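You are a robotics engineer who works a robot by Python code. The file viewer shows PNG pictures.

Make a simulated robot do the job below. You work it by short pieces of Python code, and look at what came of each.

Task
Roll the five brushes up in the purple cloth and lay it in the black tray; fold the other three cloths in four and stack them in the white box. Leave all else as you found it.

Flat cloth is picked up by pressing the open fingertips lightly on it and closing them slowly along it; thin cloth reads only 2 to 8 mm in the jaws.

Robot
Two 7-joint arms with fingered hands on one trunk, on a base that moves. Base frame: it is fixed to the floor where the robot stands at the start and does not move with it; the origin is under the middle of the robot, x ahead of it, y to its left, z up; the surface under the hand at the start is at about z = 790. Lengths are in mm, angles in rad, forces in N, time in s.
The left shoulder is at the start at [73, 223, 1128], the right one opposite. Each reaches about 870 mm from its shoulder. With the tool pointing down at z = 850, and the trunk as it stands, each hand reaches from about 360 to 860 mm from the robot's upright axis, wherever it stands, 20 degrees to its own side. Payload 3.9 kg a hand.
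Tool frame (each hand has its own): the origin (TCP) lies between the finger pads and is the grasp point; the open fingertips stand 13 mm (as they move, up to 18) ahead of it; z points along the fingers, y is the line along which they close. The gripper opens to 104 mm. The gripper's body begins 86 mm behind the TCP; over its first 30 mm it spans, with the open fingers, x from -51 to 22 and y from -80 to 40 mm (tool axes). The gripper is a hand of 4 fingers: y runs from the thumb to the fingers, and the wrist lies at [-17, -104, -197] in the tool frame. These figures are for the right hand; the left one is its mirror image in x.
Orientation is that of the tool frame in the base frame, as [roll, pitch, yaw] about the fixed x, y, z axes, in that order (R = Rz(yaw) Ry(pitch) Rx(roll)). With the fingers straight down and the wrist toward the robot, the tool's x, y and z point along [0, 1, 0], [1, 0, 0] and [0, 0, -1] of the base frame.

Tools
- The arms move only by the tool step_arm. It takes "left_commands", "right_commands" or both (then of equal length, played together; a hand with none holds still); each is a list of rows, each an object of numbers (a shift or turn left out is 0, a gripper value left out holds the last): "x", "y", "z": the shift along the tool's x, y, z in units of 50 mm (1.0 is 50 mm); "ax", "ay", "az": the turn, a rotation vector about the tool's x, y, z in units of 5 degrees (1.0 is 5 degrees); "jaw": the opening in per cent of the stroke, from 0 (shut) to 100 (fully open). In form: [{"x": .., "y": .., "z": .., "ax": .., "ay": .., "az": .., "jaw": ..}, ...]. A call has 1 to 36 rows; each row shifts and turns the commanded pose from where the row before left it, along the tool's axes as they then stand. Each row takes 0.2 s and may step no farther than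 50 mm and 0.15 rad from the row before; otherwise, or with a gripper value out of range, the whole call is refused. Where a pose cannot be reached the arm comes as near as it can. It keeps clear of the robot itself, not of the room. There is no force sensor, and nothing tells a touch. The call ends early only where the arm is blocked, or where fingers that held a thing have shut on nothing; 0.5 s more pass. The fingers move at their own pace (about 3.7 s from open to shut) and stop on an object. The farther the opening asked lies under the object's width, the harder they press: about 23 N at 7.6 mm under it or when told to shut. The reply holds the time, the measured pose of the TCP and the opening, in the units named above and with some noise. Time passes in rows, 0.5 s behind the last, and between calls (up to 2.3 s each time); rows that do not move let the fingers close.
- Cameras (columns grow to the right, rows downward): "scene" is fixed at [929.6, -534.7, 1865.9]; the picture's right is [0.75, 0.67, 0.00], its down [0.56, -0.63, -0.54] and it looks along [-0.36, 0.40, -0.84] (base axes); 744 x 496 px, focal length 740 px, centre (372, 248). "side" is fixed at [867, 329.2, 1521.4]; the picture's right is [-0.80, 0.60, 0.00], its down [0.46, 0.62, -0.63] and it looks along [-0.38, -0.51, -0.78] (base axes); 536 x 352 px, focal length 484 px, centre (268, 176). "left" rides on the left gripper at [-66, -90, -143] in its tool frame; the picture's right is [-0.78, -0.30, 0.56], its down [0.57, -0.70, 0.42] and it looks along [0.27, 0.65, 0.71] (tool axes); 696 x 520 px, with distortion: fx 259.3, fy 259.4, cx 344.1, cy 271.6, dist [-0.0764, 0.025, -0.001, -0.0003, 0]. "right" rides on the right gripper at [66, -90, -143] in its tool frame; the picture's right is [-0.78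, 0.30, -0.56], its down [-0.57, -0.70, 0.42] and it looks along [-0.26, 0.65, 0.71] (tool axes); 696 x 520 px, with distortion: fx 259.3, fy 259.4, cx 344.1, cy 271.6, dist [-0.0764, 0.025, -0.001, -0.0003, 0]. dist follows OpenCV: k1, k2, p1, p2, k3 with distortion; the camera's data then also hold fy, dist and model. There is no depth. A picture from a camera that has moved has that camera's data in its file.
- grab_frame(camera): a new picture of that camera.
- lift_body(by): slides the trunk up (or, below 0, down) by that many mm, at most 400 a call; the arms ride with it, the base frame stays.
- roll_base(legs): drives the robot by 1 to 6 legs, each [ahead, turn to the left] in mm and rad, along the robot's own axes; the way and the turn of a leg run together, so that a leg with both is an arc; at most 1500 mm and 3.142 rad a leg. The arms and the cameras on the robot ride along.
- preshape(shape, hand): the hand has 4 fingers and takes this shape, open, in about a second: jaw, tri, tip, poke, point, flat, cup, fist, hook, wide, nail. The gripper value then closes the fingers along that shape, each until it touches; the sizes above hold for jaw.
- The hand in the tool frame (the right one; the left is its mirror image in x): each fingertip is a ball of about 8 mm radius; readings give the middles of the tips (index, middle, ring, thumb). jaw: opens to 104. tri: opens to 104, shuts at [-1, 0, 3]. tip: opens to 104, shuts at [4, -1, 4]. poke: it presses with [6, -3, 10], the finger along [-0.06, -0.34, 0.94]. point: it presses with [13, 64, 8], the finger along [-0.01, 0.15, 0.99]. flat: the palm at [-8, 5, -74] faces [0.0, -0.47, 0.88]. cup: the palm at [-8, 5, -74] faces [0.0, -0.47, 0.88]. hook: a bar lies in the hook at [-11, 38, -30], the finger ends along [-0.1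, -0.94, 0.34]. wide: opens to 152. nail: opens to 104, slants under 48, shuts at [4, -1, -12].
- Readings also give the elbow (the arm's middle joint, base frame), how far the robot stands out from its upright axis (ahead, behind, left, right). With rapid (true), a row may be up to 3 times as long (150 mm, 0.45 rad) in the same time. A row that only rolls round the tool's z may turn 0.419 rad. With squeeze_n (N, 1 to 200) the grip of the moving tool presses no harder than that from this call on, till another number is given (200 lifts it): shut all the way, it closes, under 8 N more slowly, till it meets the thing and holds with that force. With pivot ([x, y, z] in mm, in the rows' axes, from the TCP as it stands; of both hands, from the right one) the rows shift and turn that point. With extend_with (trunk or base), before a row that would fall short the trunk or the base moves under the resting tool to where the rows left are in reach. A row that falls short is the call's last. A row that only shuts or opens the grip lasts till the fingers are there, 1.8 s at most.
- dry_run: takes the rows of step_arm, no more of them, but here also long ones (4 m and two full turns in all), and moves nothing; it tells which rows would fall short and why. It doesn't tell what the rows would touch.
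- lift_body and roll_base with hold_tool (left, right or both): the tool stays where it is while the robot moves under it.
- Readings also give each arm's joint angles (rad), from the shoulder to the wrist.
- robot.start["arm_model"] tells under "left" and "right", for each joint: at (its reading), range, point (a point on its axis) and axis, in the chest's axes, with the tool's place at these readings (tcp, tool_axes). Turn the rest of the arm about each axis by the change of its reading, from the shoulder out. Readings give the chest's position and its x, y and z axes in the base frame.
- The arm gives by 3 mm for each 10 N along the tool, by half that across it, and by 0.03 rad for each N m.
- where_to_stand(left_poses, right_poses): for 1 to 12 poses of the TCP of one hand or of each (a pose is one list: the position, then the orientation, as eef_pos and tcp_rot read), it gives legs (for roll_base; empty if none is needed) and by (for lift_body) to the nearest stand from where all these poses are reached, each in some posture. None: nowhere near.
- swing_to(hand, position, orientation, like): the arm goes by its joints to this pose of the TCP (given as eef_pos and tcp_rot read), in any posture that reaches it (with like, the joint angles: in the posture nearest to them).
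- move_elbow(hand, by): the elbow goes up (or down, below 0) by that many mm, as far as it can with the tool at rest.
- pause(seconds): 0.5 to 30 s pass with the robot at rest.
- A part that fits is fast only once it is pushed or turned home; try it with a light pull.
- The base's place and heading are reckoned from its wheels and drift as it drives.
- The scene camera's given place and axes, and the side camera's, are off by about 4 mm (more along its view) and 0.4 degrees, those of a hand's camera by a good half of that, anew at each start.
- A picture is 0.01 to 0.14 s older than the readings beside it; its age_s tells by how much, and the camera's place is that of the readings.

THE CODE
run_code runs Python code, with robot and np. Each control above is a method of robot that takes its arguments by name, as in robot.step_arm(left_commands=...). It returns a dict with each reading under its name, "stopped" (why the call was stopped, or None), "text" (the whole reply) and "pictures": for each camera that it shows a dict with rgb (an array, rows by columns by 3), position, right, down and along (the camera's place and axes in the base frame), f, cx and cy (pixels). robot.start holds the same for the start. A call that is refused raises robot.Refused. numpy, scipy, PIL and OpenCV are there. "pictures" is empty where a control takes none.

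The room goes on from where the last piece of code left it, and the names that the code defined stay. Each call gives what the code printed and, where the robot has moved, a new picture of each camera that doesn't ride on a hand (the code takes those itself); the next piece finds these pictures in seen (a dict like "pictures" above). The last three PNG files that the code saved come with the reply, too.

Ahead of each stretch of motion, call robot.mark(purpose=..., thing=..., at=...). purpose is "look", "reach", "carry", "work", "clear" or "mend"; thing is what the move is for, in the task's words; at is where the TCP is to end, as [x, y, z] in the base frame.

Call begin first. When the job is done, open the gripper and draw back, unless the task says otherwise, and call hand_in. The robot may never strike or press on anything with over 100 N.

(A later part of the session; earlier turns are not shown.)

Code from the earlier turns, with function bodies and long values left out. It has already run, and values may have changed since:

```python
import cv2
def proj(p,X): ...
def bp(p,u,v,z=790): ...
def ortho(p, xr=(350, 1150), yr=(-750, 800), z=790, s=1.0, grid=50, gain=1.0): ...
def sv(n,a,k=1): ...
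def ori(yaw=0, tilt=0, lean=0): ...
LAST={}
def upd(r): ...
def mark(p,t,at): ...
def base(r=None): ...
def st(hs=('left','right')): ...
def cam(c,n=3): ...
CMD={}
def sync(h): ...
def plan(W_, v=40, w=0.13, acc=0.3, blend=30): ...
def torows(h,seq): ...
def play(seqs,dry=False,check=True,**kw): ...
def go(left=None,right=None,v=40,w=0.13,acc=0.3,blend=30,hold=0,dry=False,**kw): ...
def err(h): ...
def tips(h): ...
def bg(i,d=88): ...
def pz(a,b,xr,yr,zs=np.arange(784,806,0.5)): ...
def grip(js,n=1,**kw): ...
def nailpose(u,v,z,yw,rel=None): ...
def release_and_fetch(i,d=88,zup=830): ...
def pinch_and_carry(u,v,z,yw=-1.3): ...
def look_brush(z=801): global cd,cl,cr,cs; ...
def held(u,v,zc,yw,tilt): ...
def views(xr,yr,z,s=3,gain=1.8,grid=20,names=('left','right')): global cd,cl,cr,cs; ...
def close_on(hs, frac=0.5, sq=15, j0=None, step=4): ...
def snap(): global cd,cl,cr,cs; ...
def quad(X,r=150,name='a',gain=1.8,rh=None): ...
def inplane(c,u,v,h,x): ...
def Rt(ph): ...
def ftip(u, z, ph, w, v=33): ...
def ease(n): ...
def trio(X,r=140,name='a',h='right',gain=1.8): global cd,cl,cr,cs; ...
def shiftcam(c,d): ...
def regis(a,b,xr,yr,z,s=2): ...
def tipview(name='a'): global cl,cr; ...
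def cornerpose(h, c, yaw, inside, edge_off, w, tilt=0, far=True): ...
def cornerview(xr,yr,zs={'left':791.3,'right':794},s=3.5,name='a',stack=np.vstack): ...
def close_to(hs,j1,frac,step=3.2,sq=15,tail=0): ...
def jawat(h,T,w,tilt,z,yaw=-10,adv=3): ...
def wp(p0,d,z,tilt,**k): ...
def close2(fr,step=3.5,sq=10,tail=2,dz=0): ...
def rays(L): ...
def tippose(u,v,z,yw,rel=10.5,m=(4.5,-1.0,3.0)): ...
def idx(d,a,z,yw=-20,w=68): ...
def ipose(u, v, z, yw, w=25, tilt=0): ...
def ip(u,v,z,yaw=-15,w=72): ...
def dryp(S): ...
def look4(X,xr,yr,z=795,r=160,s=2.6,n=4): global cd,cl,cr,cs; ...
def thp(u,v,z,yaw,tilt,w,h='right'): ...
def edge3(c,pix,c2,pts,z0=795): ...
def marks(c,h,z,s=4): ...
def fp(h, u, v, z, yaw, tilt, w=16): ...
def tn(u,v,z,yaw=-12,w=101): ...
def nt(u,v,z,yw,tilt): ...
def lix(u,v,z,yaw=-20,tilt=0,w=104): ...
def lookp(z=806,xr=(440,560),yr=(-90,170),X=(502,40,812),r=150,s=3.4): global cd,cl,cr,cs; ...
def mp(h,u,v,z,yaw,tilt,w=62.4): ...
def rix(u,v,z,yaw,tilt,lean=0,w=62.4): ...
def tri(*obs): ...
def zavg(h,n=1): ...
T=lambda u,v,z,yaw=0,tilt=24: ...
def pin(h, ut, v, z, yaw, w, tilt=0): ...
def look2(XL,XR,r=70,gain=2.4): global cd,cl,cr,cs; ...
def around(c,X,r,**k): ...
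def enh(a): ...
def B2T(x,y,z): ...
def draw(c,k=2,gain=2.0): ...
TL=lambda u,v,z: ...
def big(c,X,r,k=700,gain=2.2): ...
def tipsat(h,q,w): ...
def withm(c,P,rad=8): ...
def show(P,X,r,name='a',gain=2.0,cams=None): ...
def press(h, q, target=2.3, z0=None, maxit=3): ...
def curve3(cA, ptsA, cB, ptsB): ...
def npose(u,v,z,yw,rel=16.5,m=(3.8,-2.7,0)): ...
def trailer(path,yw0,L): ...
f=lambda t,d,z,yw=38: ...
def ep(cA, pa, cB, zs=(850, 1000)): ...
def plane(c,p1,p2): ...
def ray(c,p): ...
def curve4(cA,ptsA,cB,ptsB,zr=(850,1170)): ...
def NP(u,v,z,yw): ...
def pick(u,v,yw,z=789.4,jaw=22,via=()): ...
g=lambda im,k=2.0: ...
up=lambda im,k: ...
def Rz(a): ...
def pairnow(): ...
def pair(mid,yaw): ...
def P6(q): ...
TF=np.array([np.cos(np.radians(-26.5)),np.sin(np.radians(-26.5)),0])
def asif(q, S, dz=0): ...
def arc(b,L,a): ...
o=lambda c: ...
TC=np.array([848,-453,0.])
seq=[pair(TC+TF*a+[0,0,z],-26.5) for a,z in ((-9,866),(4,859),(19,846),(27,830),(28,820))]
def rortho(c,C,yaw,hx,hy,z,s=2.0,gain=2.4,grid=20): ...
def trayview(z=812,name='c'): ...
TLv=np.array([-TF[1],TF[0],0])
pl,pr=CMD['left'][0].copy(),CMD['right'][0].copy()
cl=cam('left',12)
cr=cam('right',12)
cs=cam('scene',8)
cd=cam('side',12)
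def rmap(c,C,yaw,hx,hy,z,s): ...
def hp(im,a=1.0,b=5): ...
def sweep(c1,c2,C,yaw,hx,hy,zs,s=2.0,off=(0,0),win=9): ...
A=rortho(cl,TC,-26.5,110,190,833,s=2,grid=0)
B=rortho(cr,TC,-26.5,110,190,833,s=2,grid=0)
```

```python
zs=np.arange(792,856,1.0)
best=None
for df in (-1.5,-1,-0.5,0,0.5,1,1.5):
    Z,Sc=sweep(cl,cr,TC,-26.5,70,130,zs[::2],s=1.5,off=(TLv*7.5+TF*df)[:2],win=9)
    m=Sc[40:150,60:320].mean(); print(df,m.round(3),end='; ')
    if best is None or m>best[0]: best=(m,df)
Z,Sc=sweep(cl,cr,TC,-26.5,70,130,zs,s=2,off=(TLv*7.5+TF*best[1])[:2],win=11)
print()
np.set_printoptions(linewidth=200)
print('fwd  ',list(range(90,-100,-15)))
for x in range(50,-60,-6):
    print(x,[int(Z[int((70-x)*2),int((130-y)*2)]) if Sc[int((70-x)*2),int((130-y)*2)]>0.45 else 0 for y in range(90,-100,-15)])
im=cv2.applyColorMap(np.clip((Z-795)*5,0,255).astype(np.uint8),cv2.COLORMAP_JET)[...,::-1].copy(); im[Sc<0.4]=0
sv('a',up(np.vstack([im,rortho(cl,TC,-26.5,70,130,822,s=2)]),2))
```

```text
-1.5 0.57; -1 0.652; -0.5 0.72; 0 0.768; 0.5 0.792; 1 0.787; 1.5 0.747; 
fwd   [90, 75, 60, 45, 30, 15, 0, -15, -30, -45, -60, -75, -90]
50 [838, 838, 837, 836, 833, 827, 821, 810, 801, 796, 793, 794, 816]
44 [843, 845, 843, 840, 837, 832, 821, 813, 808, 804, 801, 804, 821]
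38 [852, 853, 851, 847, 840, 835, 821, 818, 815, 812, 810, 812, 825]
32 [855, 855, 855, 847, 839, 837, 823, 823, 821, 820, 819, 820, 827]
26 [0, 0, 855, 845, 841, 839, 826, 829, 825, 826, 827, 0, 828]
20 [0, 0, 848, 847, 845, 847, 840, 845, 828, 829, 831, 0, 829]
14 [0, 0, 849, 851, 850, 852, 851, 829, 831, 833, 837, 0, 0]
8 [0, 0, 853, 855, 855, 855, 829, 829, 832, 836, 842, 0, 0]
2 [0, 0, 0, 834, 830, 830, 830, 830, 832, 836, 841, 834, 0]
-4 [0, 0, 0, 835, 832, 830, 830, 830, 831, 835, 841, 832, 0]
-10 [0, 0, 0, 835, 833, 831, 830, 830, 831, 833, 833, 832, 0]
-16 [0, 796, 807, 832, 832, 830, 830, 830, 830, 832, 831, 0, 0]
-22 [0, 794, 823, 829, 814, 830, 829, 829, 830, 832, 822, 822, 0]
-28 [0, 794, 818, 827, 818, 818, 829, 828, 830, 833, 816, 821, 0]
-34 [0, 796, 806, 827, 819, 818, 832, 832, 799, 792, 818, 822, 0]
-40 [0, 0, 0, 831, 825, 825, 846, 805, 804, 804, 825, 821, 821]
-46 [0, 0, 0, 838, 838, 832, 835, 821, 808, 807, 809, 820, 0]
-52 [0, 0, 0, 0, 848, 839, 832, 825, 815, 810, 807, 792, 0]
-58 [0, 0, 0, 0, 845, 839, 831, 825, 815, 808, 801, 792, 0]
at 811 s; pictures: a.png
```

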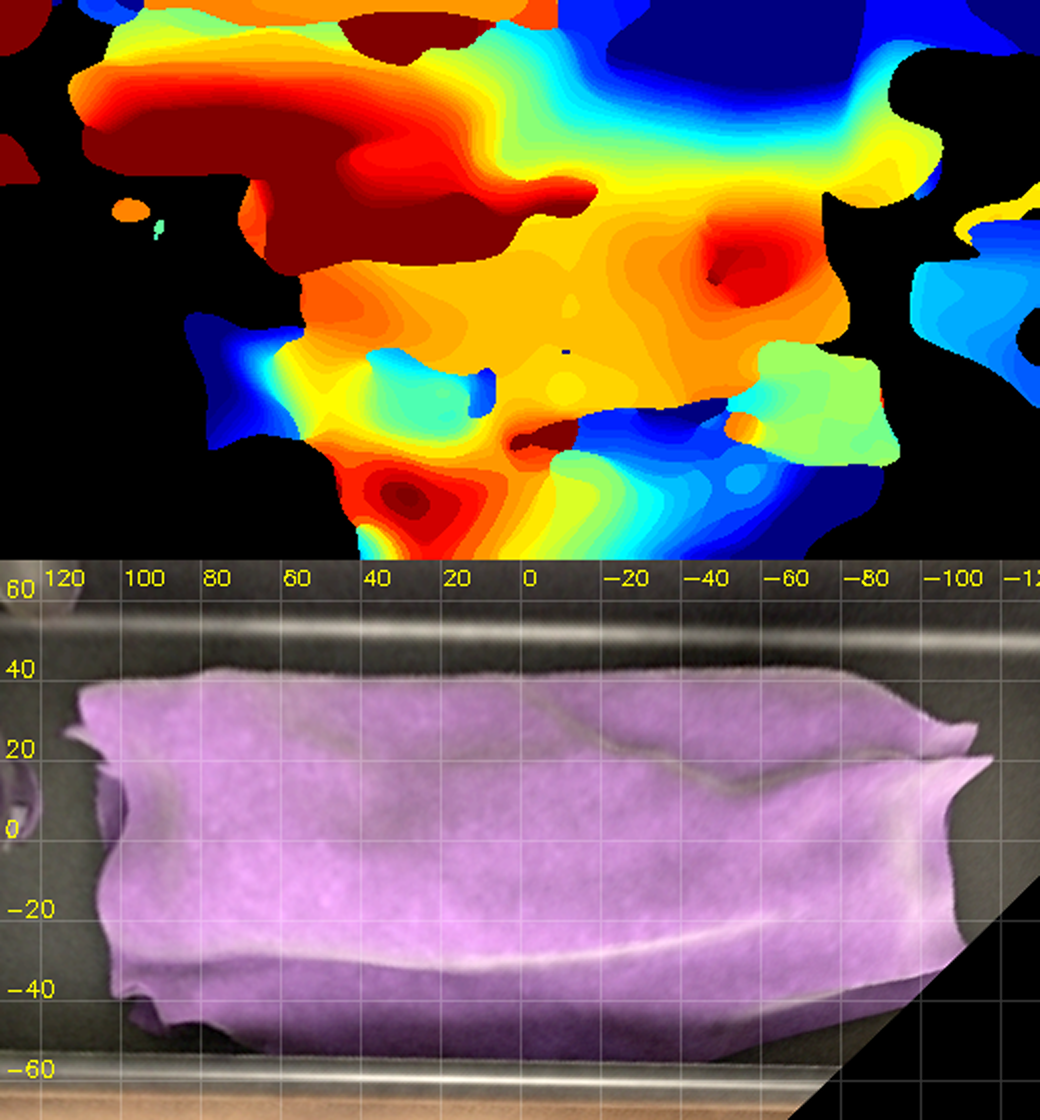

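```python
print([bp(cd,x,y,0.).round() for x,y in ((45,72),(104,76),(0,55),(130,0),(200,60))])
sv('a',np.hstack([g(cl['rgb'],1.5),g(cr['rgb'],1.5)]))
sv('b',np.hstack([ortho(cs,(-700,600),(-1700,500),0,0.45,grid=200,gain=1.3),ortho(cd,(-700,600),(-1700,500),0,0.45,grid=200,gain=1.3)]))
```

```text
[array([  100., -1949.,     0.]), array([  -60., -1698.,     0.]), array([  159., -2244.,     0.]), array([ -599., -2117.,     0.]), array([ -442., -1417.,     0.])]
at 811 s; pictures: a.png, b.png
```

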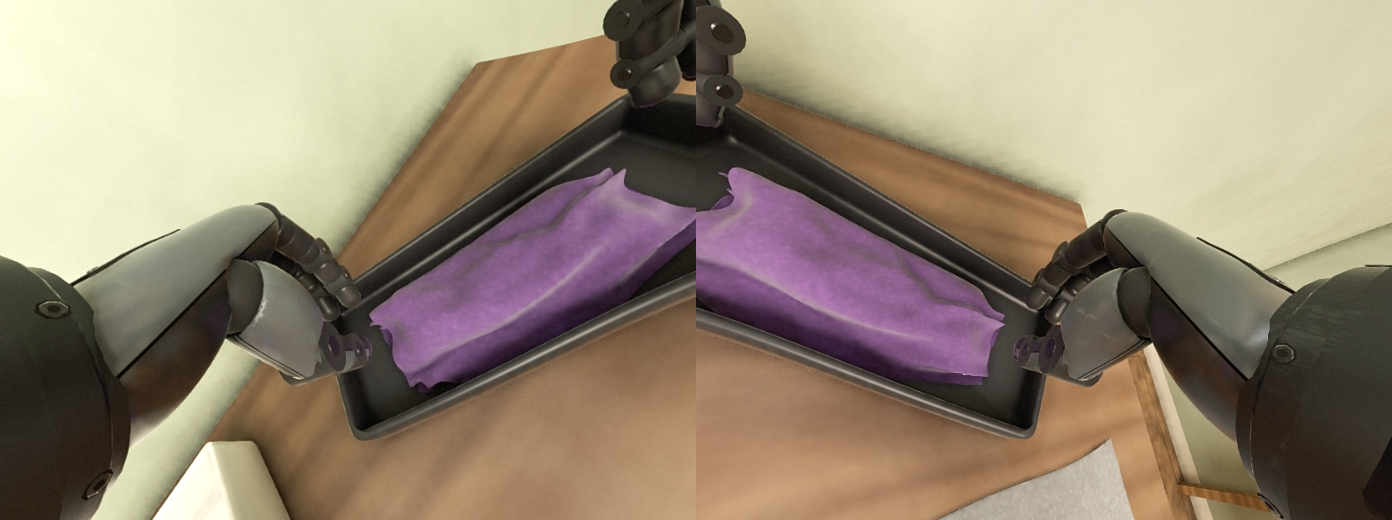

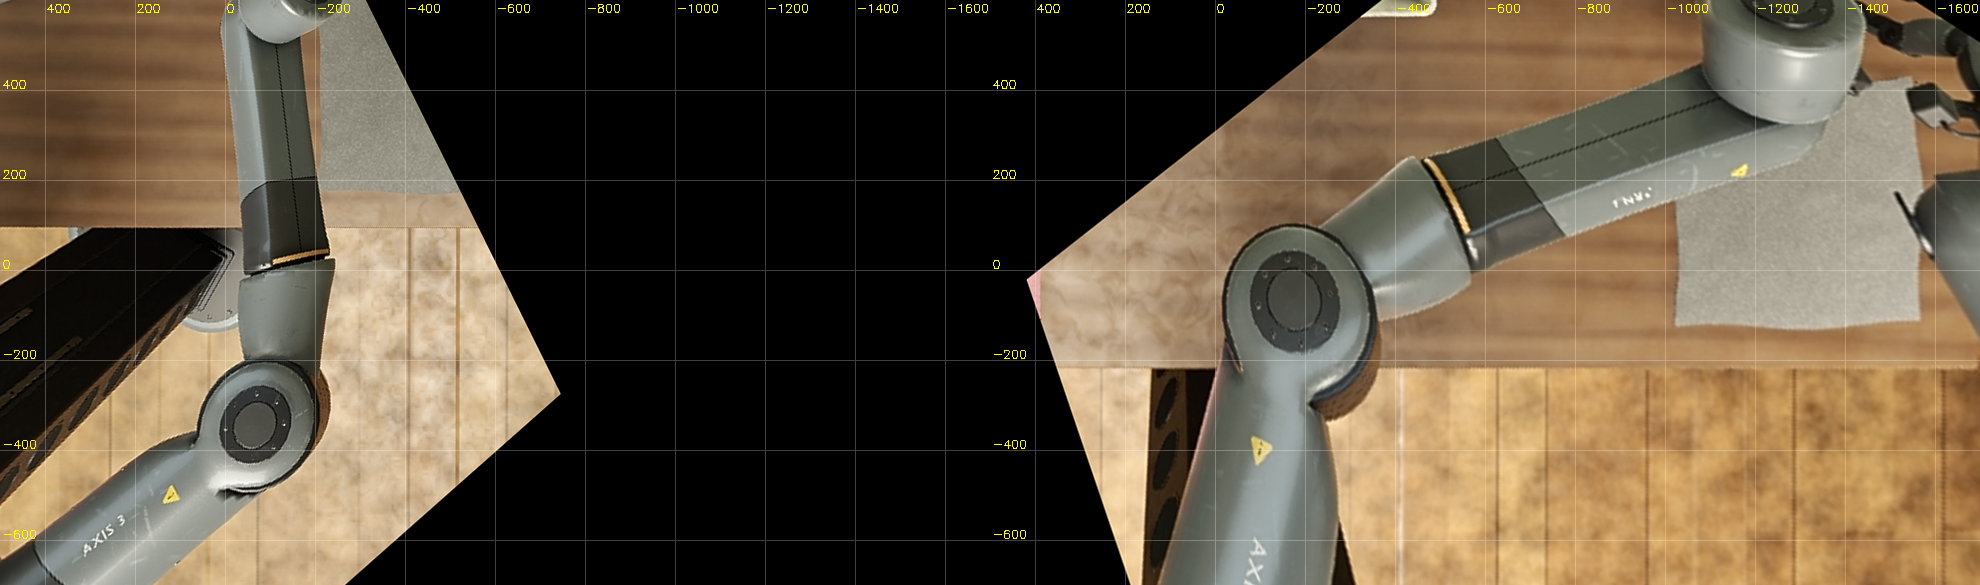

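```python
def campose(h,C,yaw,tilt,lean=0):
    R=ori(yaw,tilt,lean); return dict(p=np.array(C,float)-R@np.array([66 if h=='right' else -66,-90,-143.]),R=R)
def dryS(S_,seqs,dz=0):
    return dryp({h:[(asif(q,S_,dz)['p'],asif(q,S_,dz)['R']) for q in s] for h,s in seqs.items()})
for S_ in (np.array([190,-380,-0.3]),np.array([170,-400,-0.15])):
    print(S_)
    lk=campose('right',TC-TLv*280+TF*5+[0,0,915],15,25); print(lk['p'].round())
    mid=dict(p=np.array([650,-620,930.]),R=ori(-10,0)); midL=dict(p=np.array([680,-330,930.]),R=ori(-15,0))
    dryS(S_,{'right':[mid,lk],'left':[midL,midL]})
    tl=lambda a,l,z,y:dict(p=TC+TF*a+TLv*l+[0,0,z],R=ori(-26.5+y,0))
    dryS(S_,{'right':[mid,tl(25,-95,815,0)],'left':[midL,tl(25,95,815,0)]})
    gp=lambda u,v,z:dict(p=np.array([u,v,z],float),R=ori(0,0))
    dryS(S_,{'right':[mid,gp(556,-688,803),gp(556,-688,960),gp(470,-688,815)],'left':[midL,gp(556,-452,803),gp(556,-452,960),gp(470,-452,815)]})
```

```text
[ 190.  -380.    -0.3]
[ 882. -733.  823.]
every row is in reach
every row is in reach
every row is in reach
[ 170.   -400.     -0.15]
[ 882. -733.  823.]
every row is in reach
every row is in reach
every row is in reach
at 811 s; pictures: scene, side
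```

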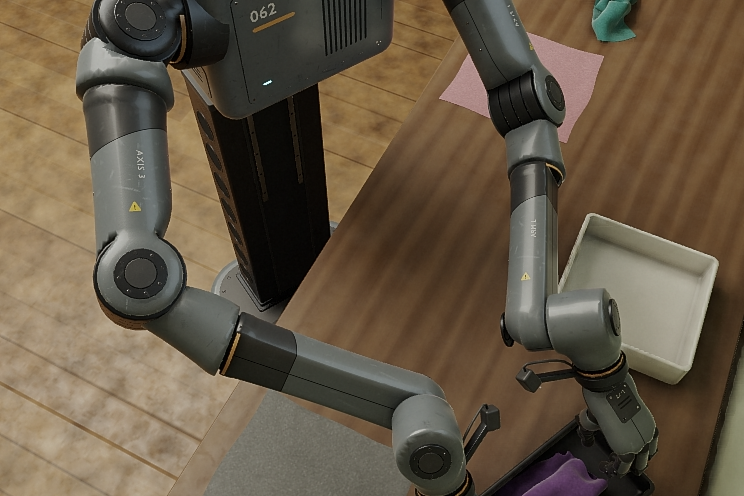

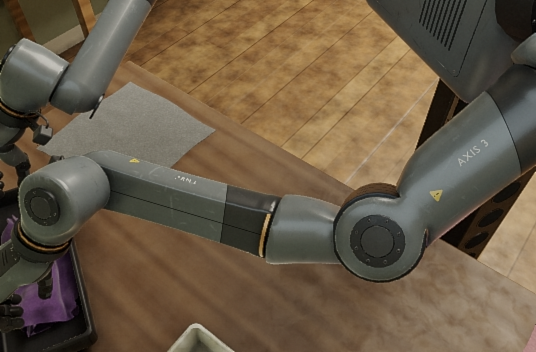

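```python
def rel(a,l,z,yaw=0,tilt=0,b=None):
    b=base() if b is None else b; Q=Rz(np.degrees(b[2]))
    return dict(p=np.array([b[0],b[1],0])+Q@np.array([a,l,z],float),R=ori(np.degrees(b[2])+yaw,tilt))
qL=rel(540,110,930,-5); qR=rel(560,-230,930,10)
mark('clear','purple roll in the black tray',qR['p'])
go(left=[dict(**qL,jaw=40)],right=[dict(**qR,jaw=40)],v=36)
def drive(S):
    b=base(); d=np.array(S[:2])-b[:2]; a=np.arctan2(d[1],d[0]); wr=lambda x:(x+np.pi)%(2*np.pi)-np.pi
    legs=[[0,float(wr(a-b[2]))],[float(np.linalg.norm(d)),0],[0,float(wr(S[2]-a))]]; print(np.round(legs,3))
    r=upd(robot.roll_base(legs=legs)); print(r['stopped'])
    for h in ('left','right'): CMD[h]=sync(h)
S_=np.array([175,-385,-0.2])
mark('reach','grey cloth',rel(560,-230,930,b=S_)['p'])
drive(S_); st()
cl=cam('left',4); cr=cam('right',4); cs=cam('scene',4); cd=cam('side',4)
o=lambda c:ortho(c,(360,1020),(-780,-220),793,1.1,gain=1.6)
sv('c',np.vstack([np.hstack([o(cl),o(cr)]),np.hstack([o(cs),o(cd)])]))
trayview(833,'a')
```

```text
[[  0.     -1.242]
 [342.963   0.   ]
 [  0.      1.562]]
stopped in leg 1: the robot was blocked (the scanner: something stands in the base's way); the commanded pose is now the measured one
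left [ 244.9 -597.8  929.9] rot [   0.1    0.1 -106.4] w 38.5 jaw q [ 0.32  0.59 -0.7   2.06  0.2  -1.41  0.85]
right [ -93.6 -550.7  929.6] rot [  0.    0.2 -91.2] w 40.5 jaw q [ 0.83  1.4  -1.3   2.1   0.61 -0.77  1.17]
t 821.3 base [241.045 -51.532  -1.768] chest z 1260.0 stopped stopped in leg 1: the robot was blocked (the scanner: something stands in the base's way); the commanded pose is now the measured one
at 821 s; pictures: scene, side, c.png, a.png
```

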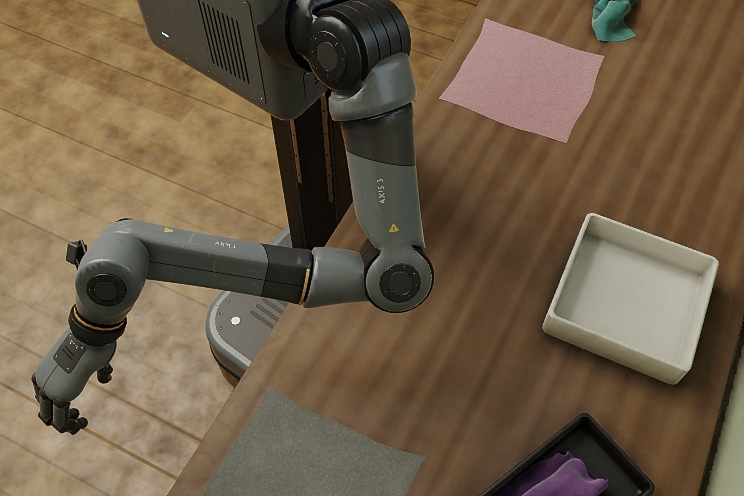

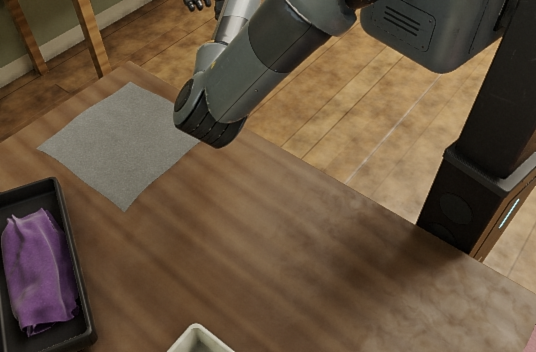

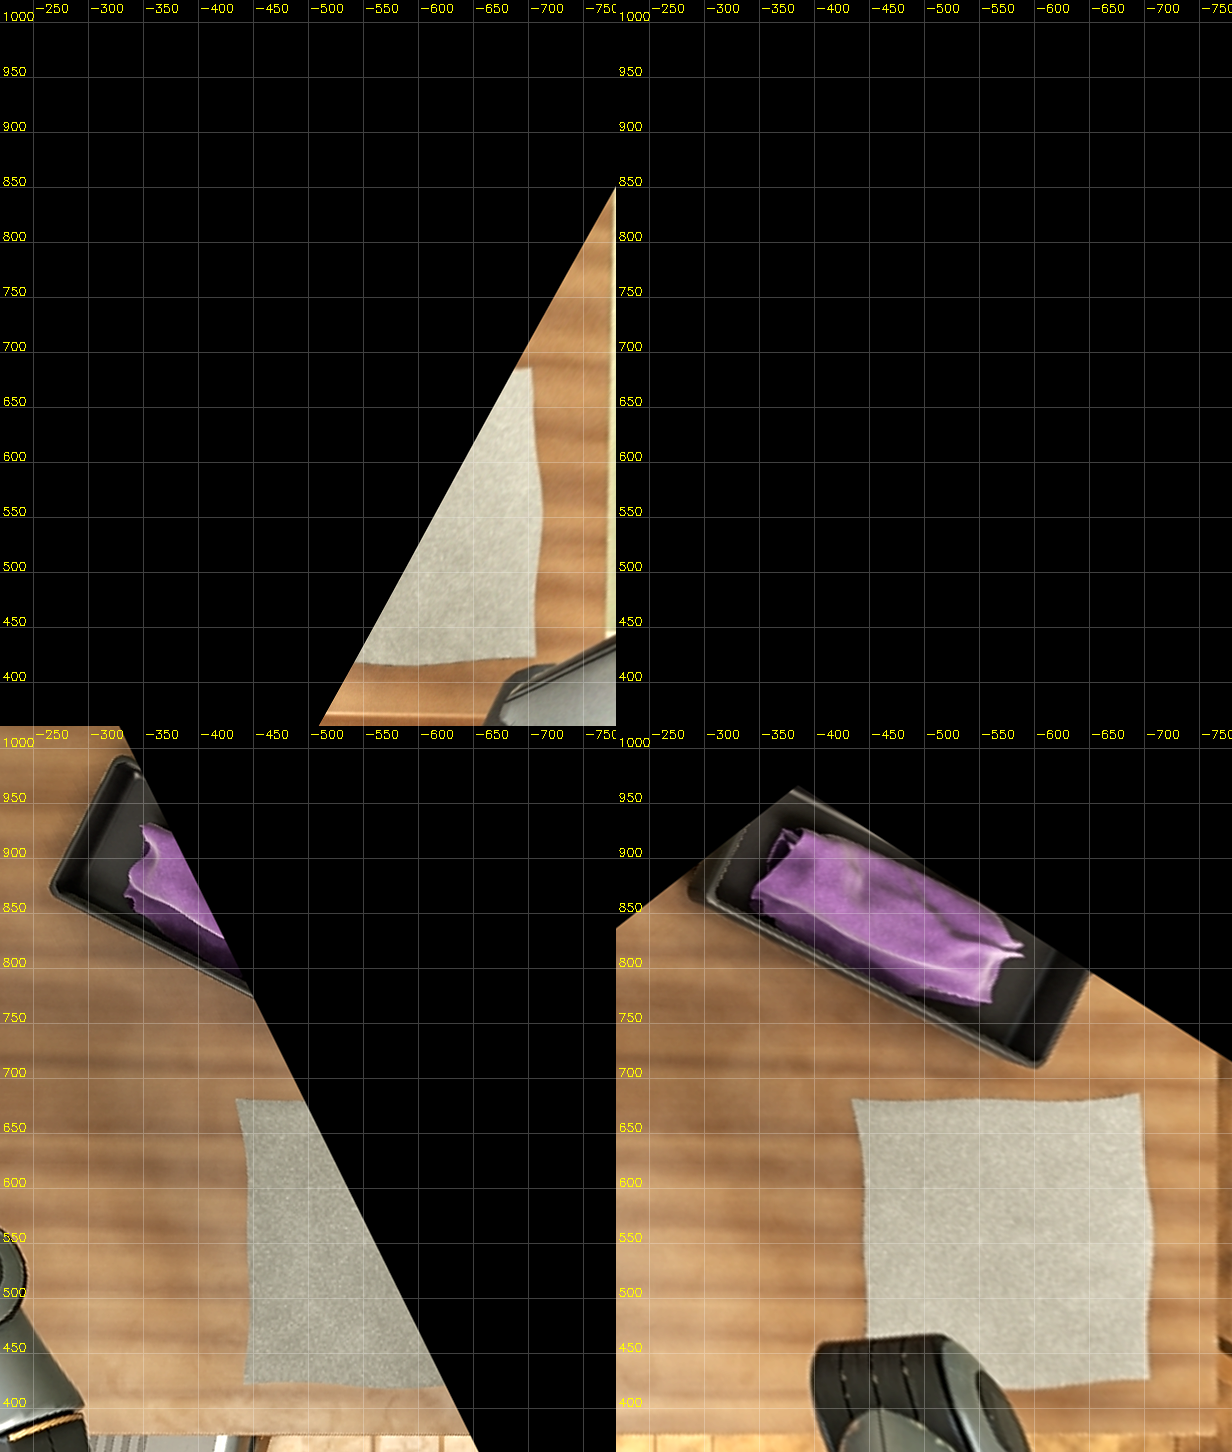

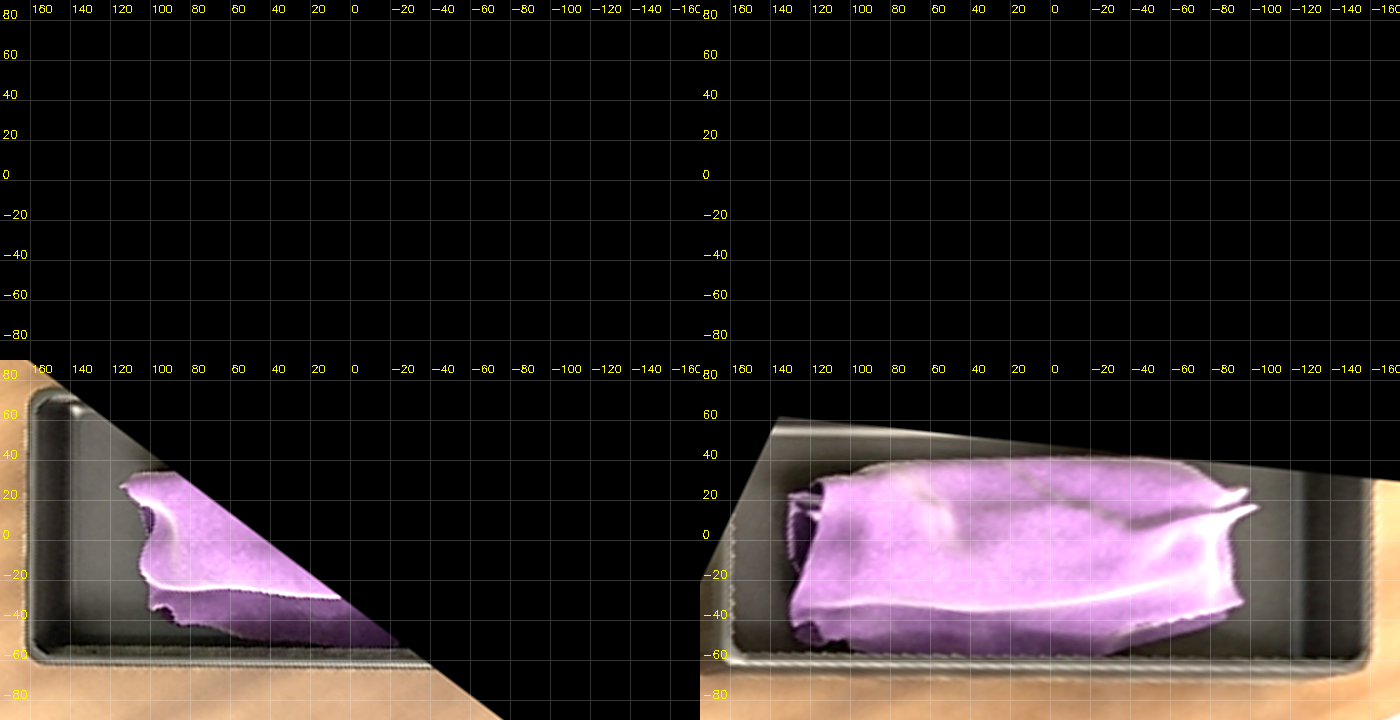

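```python
print(LAST['text'][:1500])
sv('a',np.hstack([g(cl['rgb'],1.5),g(cr['rgb'],1.5)]))
sv('b',np.hstack([ortho(cl,(-500,700),(-1400,200),0,0.45,grid=200,gain=1.3),ortho(cr,(-500,700),(-1400,200),0,0.45,grid=200,gain=1.3)]))
sv('c',up(g(cs['rgb'][150:496,100:450],1.8),3))
```

```text
t: 821.3
left_eef_pos: [394.0, -512.0, 929.9]
left_tcp_rot: [-3.14, -0.002, -0.019]
left_grip_width: 38.5
left_shape: jaw
left_fingertips: [[-9.8, 27.9, 3.7], [10.5, 28.8, 4.5], [32.4, 29.3, -0.1], [-0.1, -29.6, 3.4]]
left_joint angles: [0.323, 0.593, -0.698, 2.061, 0.201, -1.41, 0.846]
left_elbow: [621.1, -145.9, 1031.0]
right_eef_pos: [55.0, -555.9, 929.6]
right_tcp_rot: [-3.138, 0.0, 0.246]
right_grip_width: 40.5
right_shape: jaw
right_fingertips: [[8.7, 29.6, 4.5], [-11.2, 28.4, 3.7], [-31.7, 28.7, -0.4], [-0.2, -29.1, 3.0]]
right_joint angles: [0.829, 1.395, -1.304, 2.1, 0.607, -0.768, 1.169]
right_elbow: [-220.8, -225.3, 1242.0]
trunk travel left (down, up): [-713.0, 227.0]
robot x, y, heading: [246.1, 13.9, -1.501]
stands out: [620.0, 240.0, 440.0, 560.0]
chest position: [246.6, 15.4, 1260.0]
chest axes: [[0.0716, -0.9974, -0.0001], [0.9974, 0.0716, 0.0], [0.0, -0.0002, 1.0]]
stopped in leg 1: the robot was blocked (the scanner: something stands in the base's way); the commanded pose is now the measured one
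at 821 s; pictures: a.png, b.png, c.png
```

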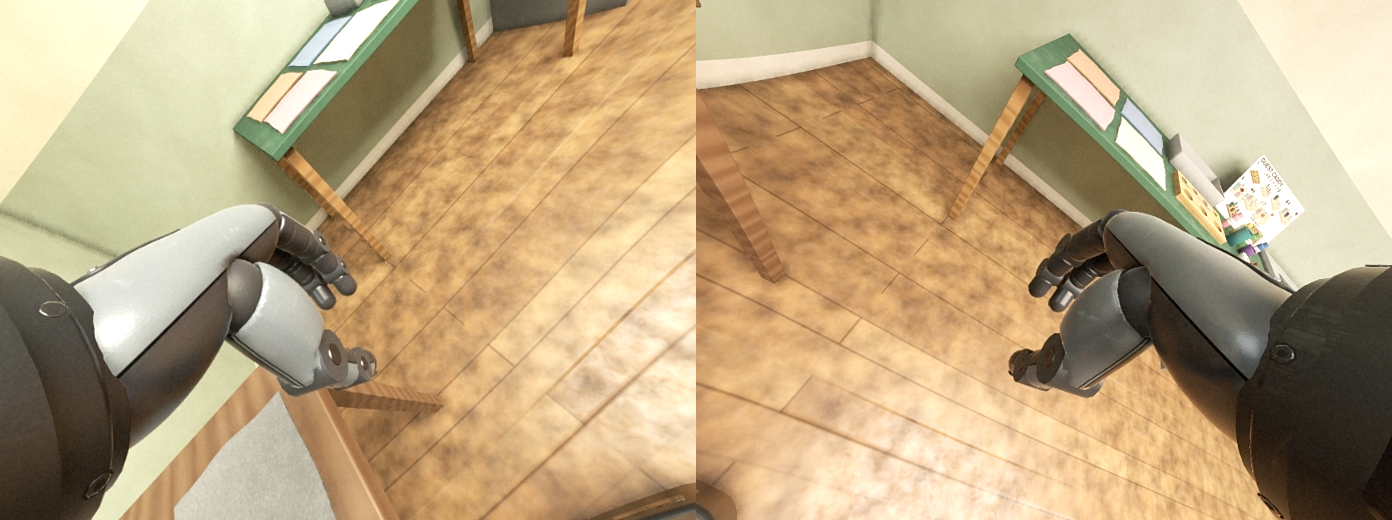

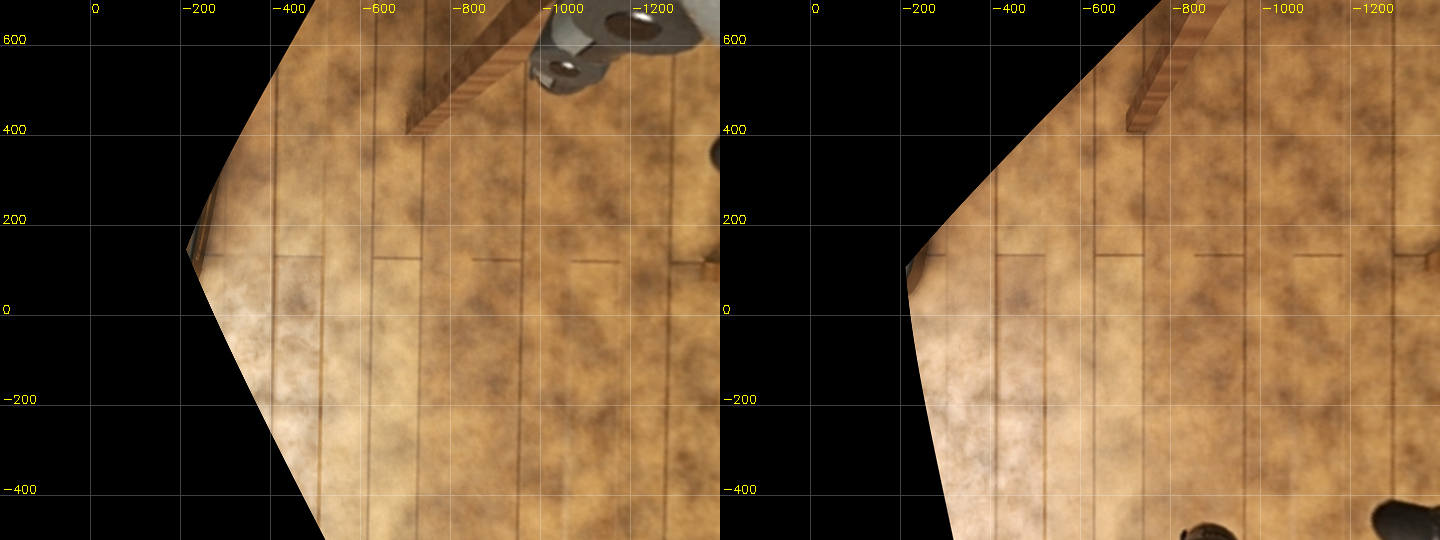

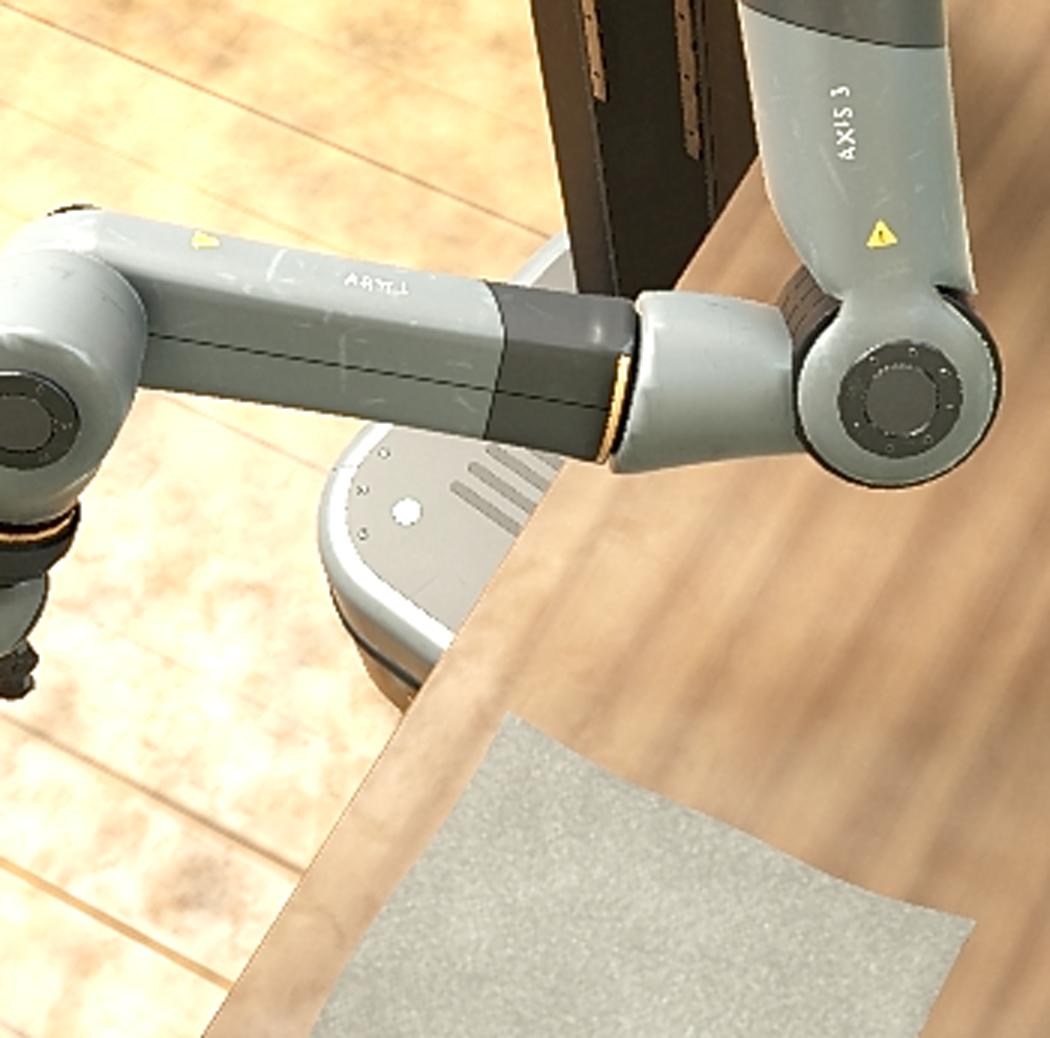

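```python
mark('reach','grey cloth',rel(560,-230,930,b=S_)['p'])
r=upd(robot.roll_base(legs=[[340,0],[0,1.565]])); print(r['stopped'])
for h in ('left','right'): CMD[h]=sync(h)
st()
cl=cam('left',4); cr=cam('right',4); cs=cam('scene',4); cd=cam('side',4)
o=lambda c:ortho(c,(500,1020),(-780,-220),793,1.2,gain=1.6)
sv('c',np.vstack([np.hstack([o(cl),o(cr)]),np.hstack([o(cs),o(cd)])]))
trayview(833,'a')
```

```text
None
left [ 723.7 -352.2  929.5] rot [  0.1   0.1 -13.6] w 38.5 jaw q [ 0.32  0.6  -0.7   2.06  0.2  -1.41  0.85]
right [ 693.  -693.8  929.3] rot [0.  0.2 1.5] w 40.5 jaw q [ 0.83  1.4  -1.3   2.1   0.61 -0.77  1.17]
t 827.3 base [ 177.004 -385.676   -0.147] chest z 1259.7 stopped None
at 827 s; pictures: scene, side, c.png, a.png
```

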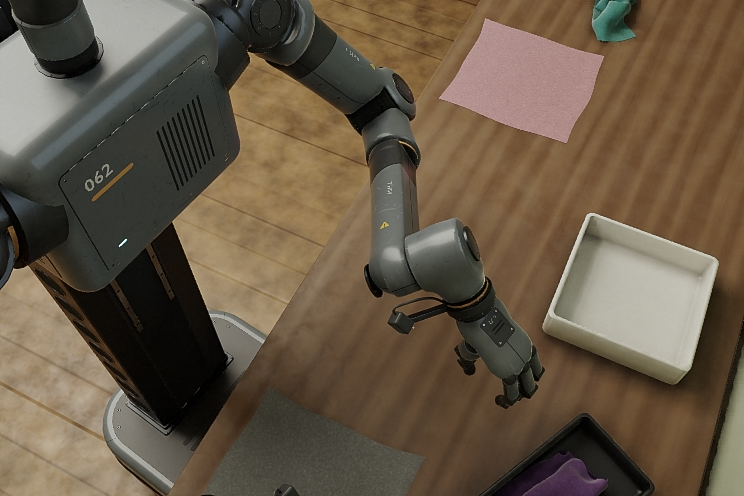

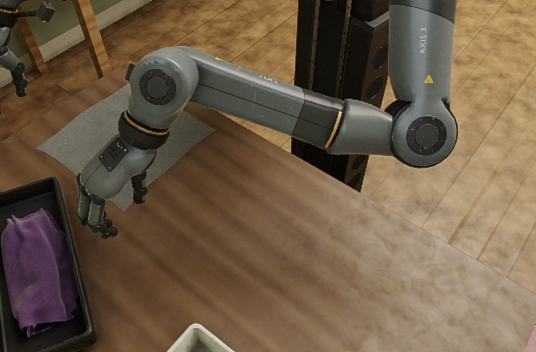

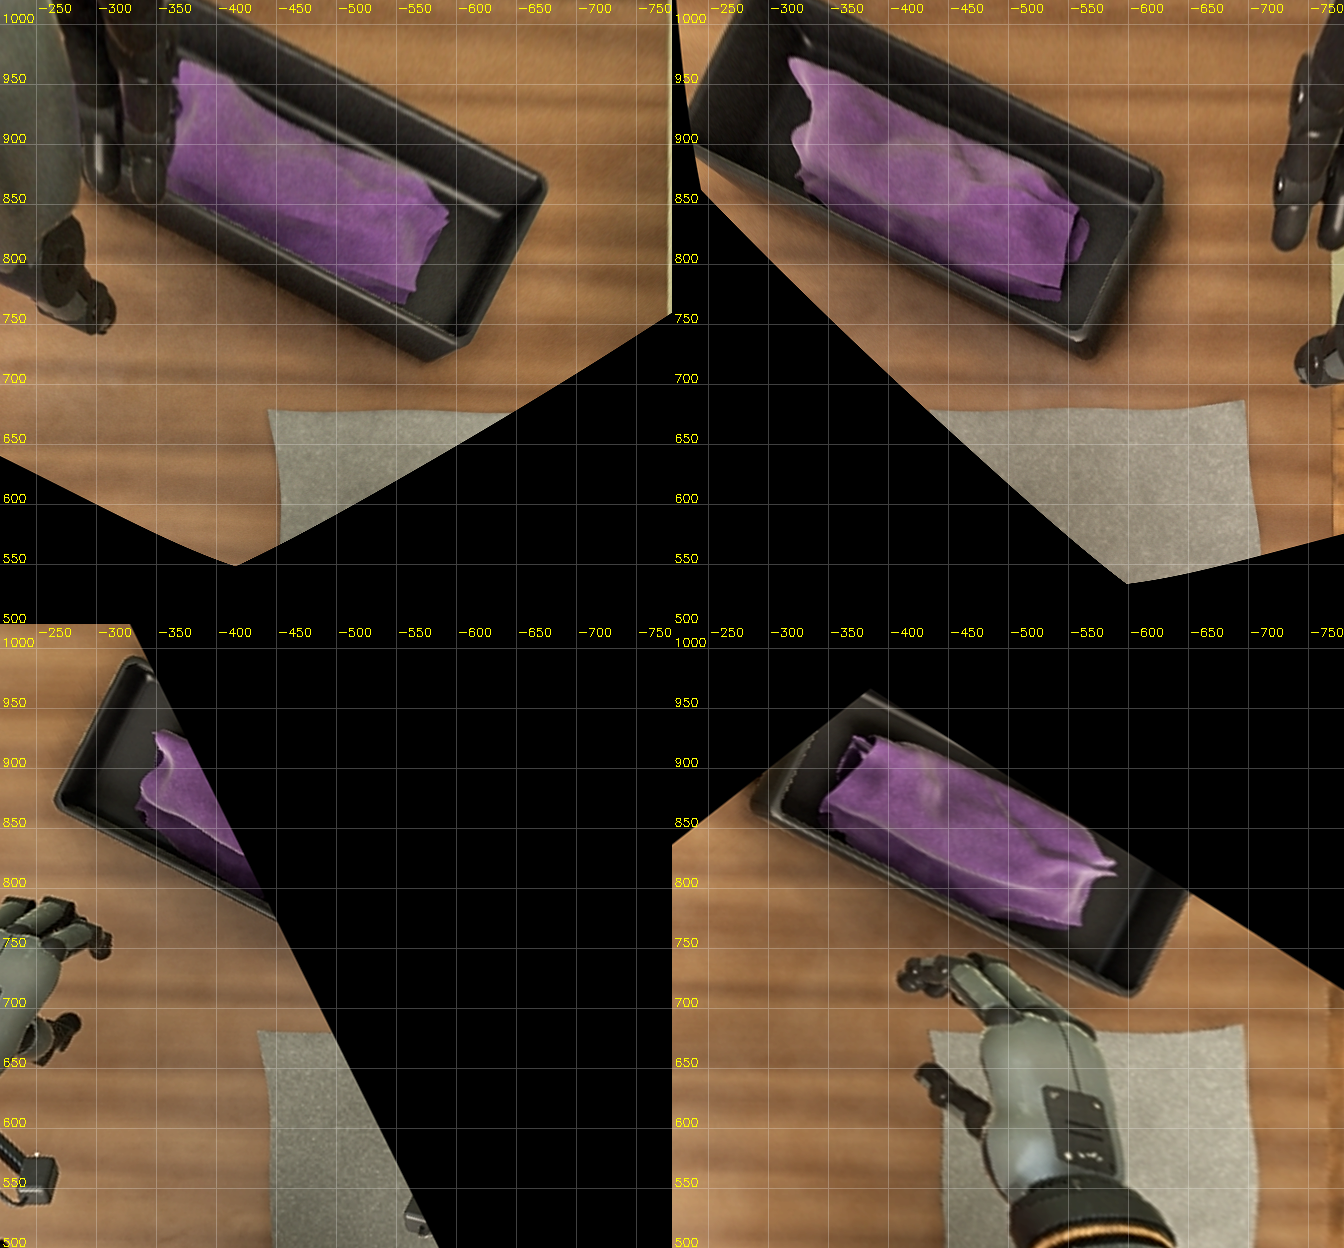

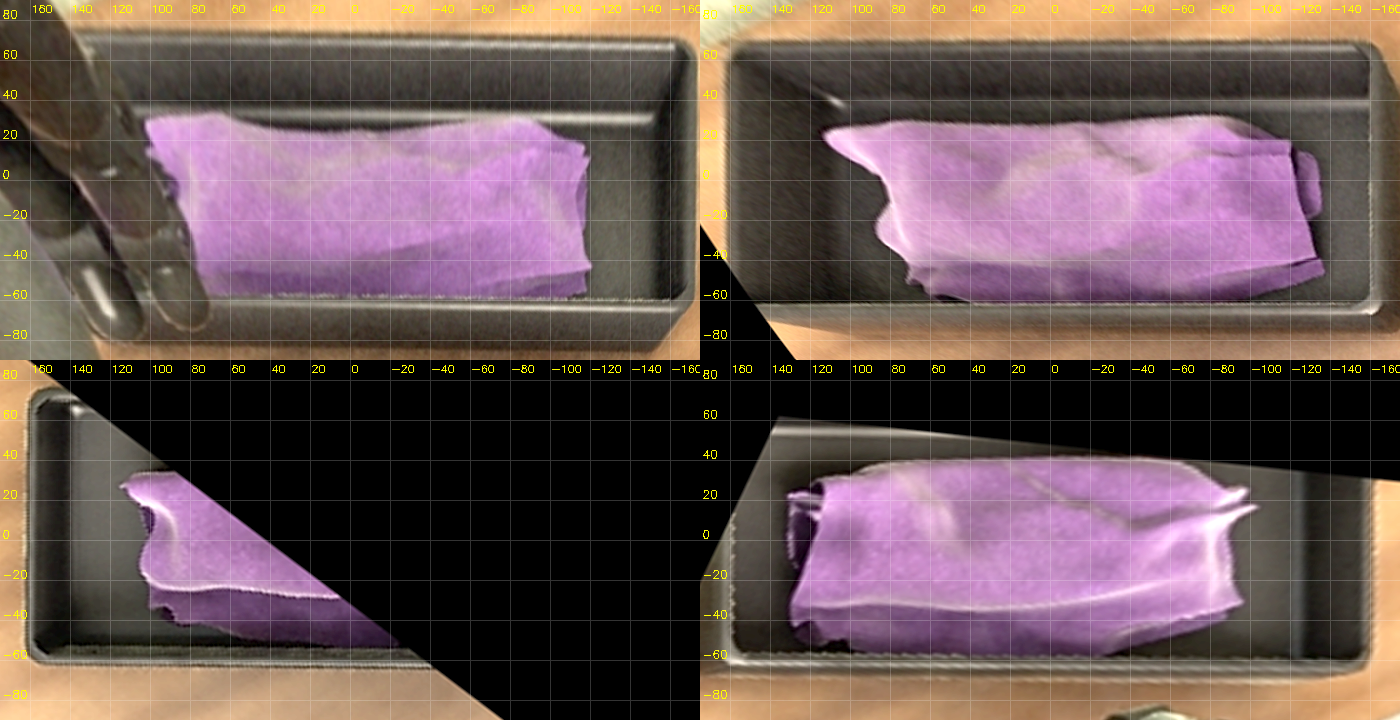

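```python
lk=campose('right',TC-TLv*280+TF*8+[0,0,920],15,25); print(lk['p'].round())
mark('look','brushes inside the purple roll',lk['p'])
go(right=[dict(p=(810,-728,890),R=ori(10,15)),dict(**lk)],v=34,blend=50)
st(('right',))
cr=cam('right',14)
X=TC-TLv*100+TF*5+[0,0,812]
sv('a',up(around(cr,X,65,gain=3.5),1.6)); sv('b',g(cr['rgb'],1.8))
```

```text
[ 884. -734.  828.]
right [ 884.5 -734.3  827.7] rot [  0.1 -25.1  15.1] w 40.7 jaw q [ 0.74  0.71 -1.16  0.9   0.33  0.1   0.89]
t 829.8 base [ 177.004 -385.676   -0.149] chest z 1259.7 stopped None
at 830 s; pictures: scene, side, a.png, b.png
```

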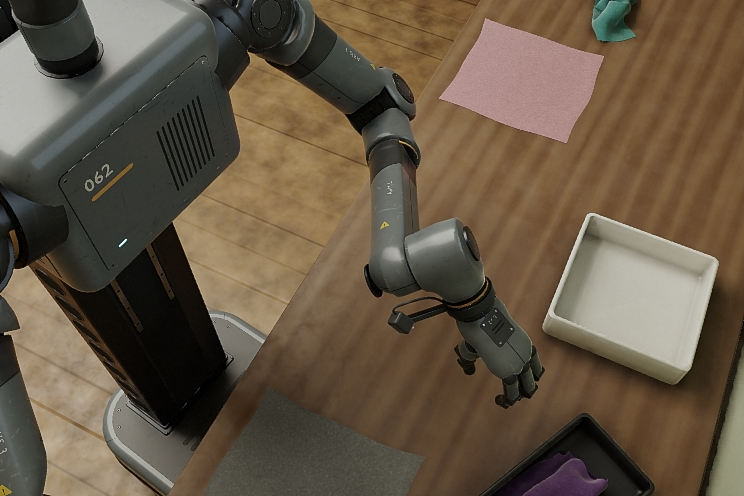

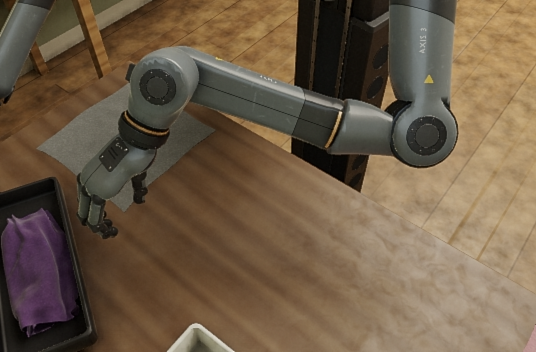

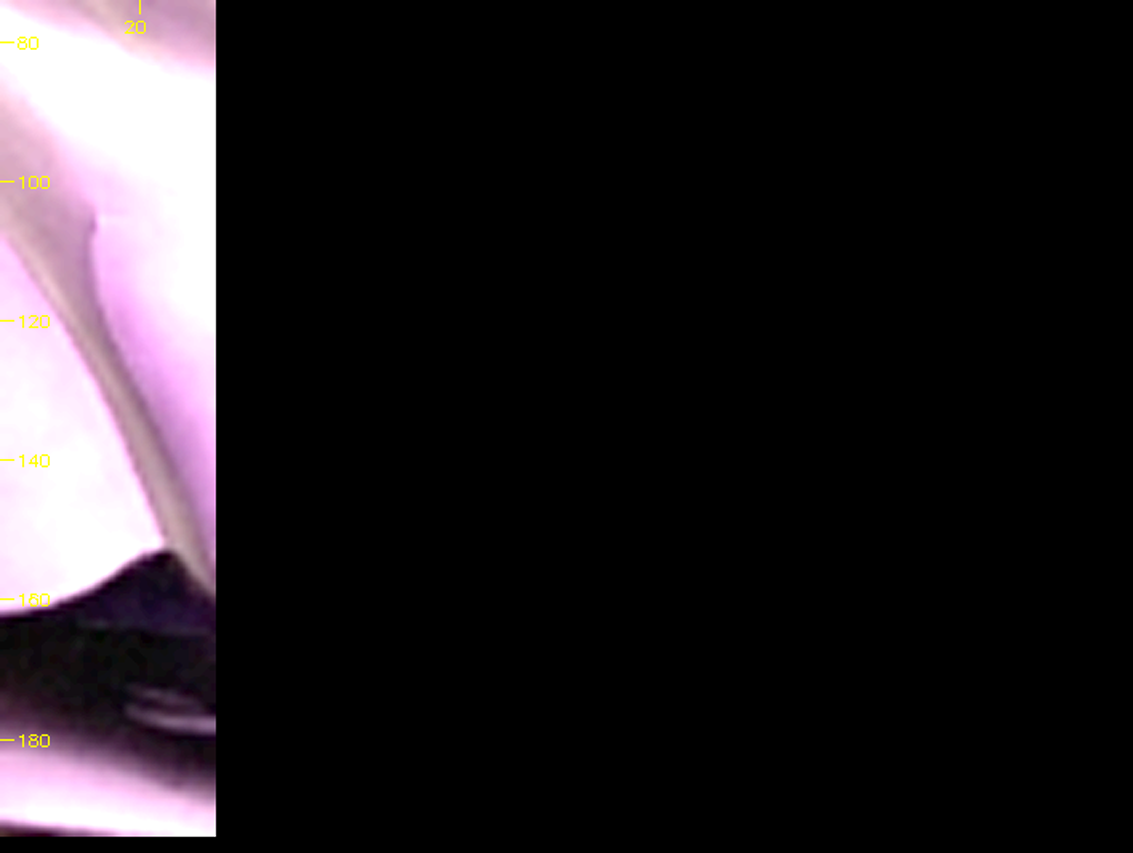

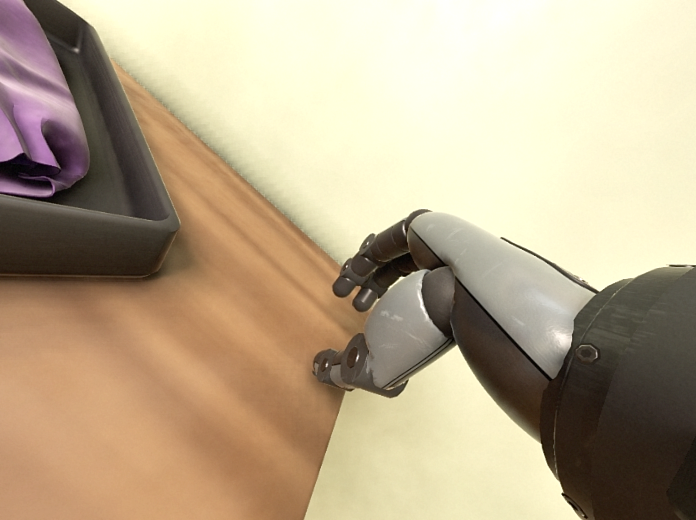

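```python
for yw,tl_ in ((38,25),(35,22),(32,20),(30,15)):
    lk=campose('right',TC-TLv*272+TF*2+[0,0,922 if tl_>20 else 930],yw,tl_); print(yw,lk['p'].round(),proj(dict(cr,position=TC-TLv*272+[0,0,922],right=lk['R']@CMD['right'][1].T@cr['right'],down=lk['R']@CMD['right'][1].T@cr['down'],along=lk['R']@CMD['right'][1].T@cr['along']),np.array([X-TF*50,X+TF*40])).round())
    ok=go(right=[dict(**lk)],v=25,dry=True)
    if ok and lk['p'][2]>820: break
mark('look','brushes inside the purple roll',lk['p'])
go(right=[dict(**lk)],v=25)
st(('right',))
cr=cam('right',14)
def virt(c,X,hw,n=900,gain=2.5,gam=0.6):
    # an upright virtual view from the camera toward X
    a=np.array(X,float)-c['position']; D=np.linalg.norm(a); a/=D; r=np.cross(a,[0,0,1]); r/=np.linalg.norm(r); d=np.cross(a,r)
    xs=np.linspace(-hw,hw,n); ys=np.linspace(-hw*0.7,hw*0.7,int(n*0.7)); A,B=np.meshgrid(xs,ys)
    uv=np.nan_to_num(proj(c,np.array(X,float)+A[...,None]*r+B[...,None]*d),nan=-100).astype(np.float32)
    im=cv2.remap(c['rgb'].astype(np.float32),uv[...,0]-0.5,uv[...,1]-0.5,cv2.INTER_CUBIC)
    im=(255*np.clip(im/255.*gain,0,1)**gam).astype(np.uint8)
    for x in range(-int(hw)//10*10+10,int(hw),10):
        cc=int((x+hw)/(2*hw)*n); cv2.line(im,(cc,0),(cc,8),(255,255,0),1); cv2.putText(im,str(x),(cc-10,20),0,0.4,(255,255,0),1)
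    return im
sv('a',virt(cr,X,70,1200)); sv('b',g(cr['rgb'],1.8))
```

```text
38 [ 881. -662.  830.] [[ 59. 174.]
 [223. 240.]]
DRY 6 rows: every row is in reach
right [ 881.6 -661.8  830.6] rot [ -0.  -25.2  38. ] w 40.7 jaw q [ 0.96  0.61 -1.61  0.62  0.34  0.57  1.04]
t 831.3 base [ 177.004 -385.676   -0.149] chest z 1259.7 stopped None
at 831 s; pictures: scene, side, a.png, b.png
```

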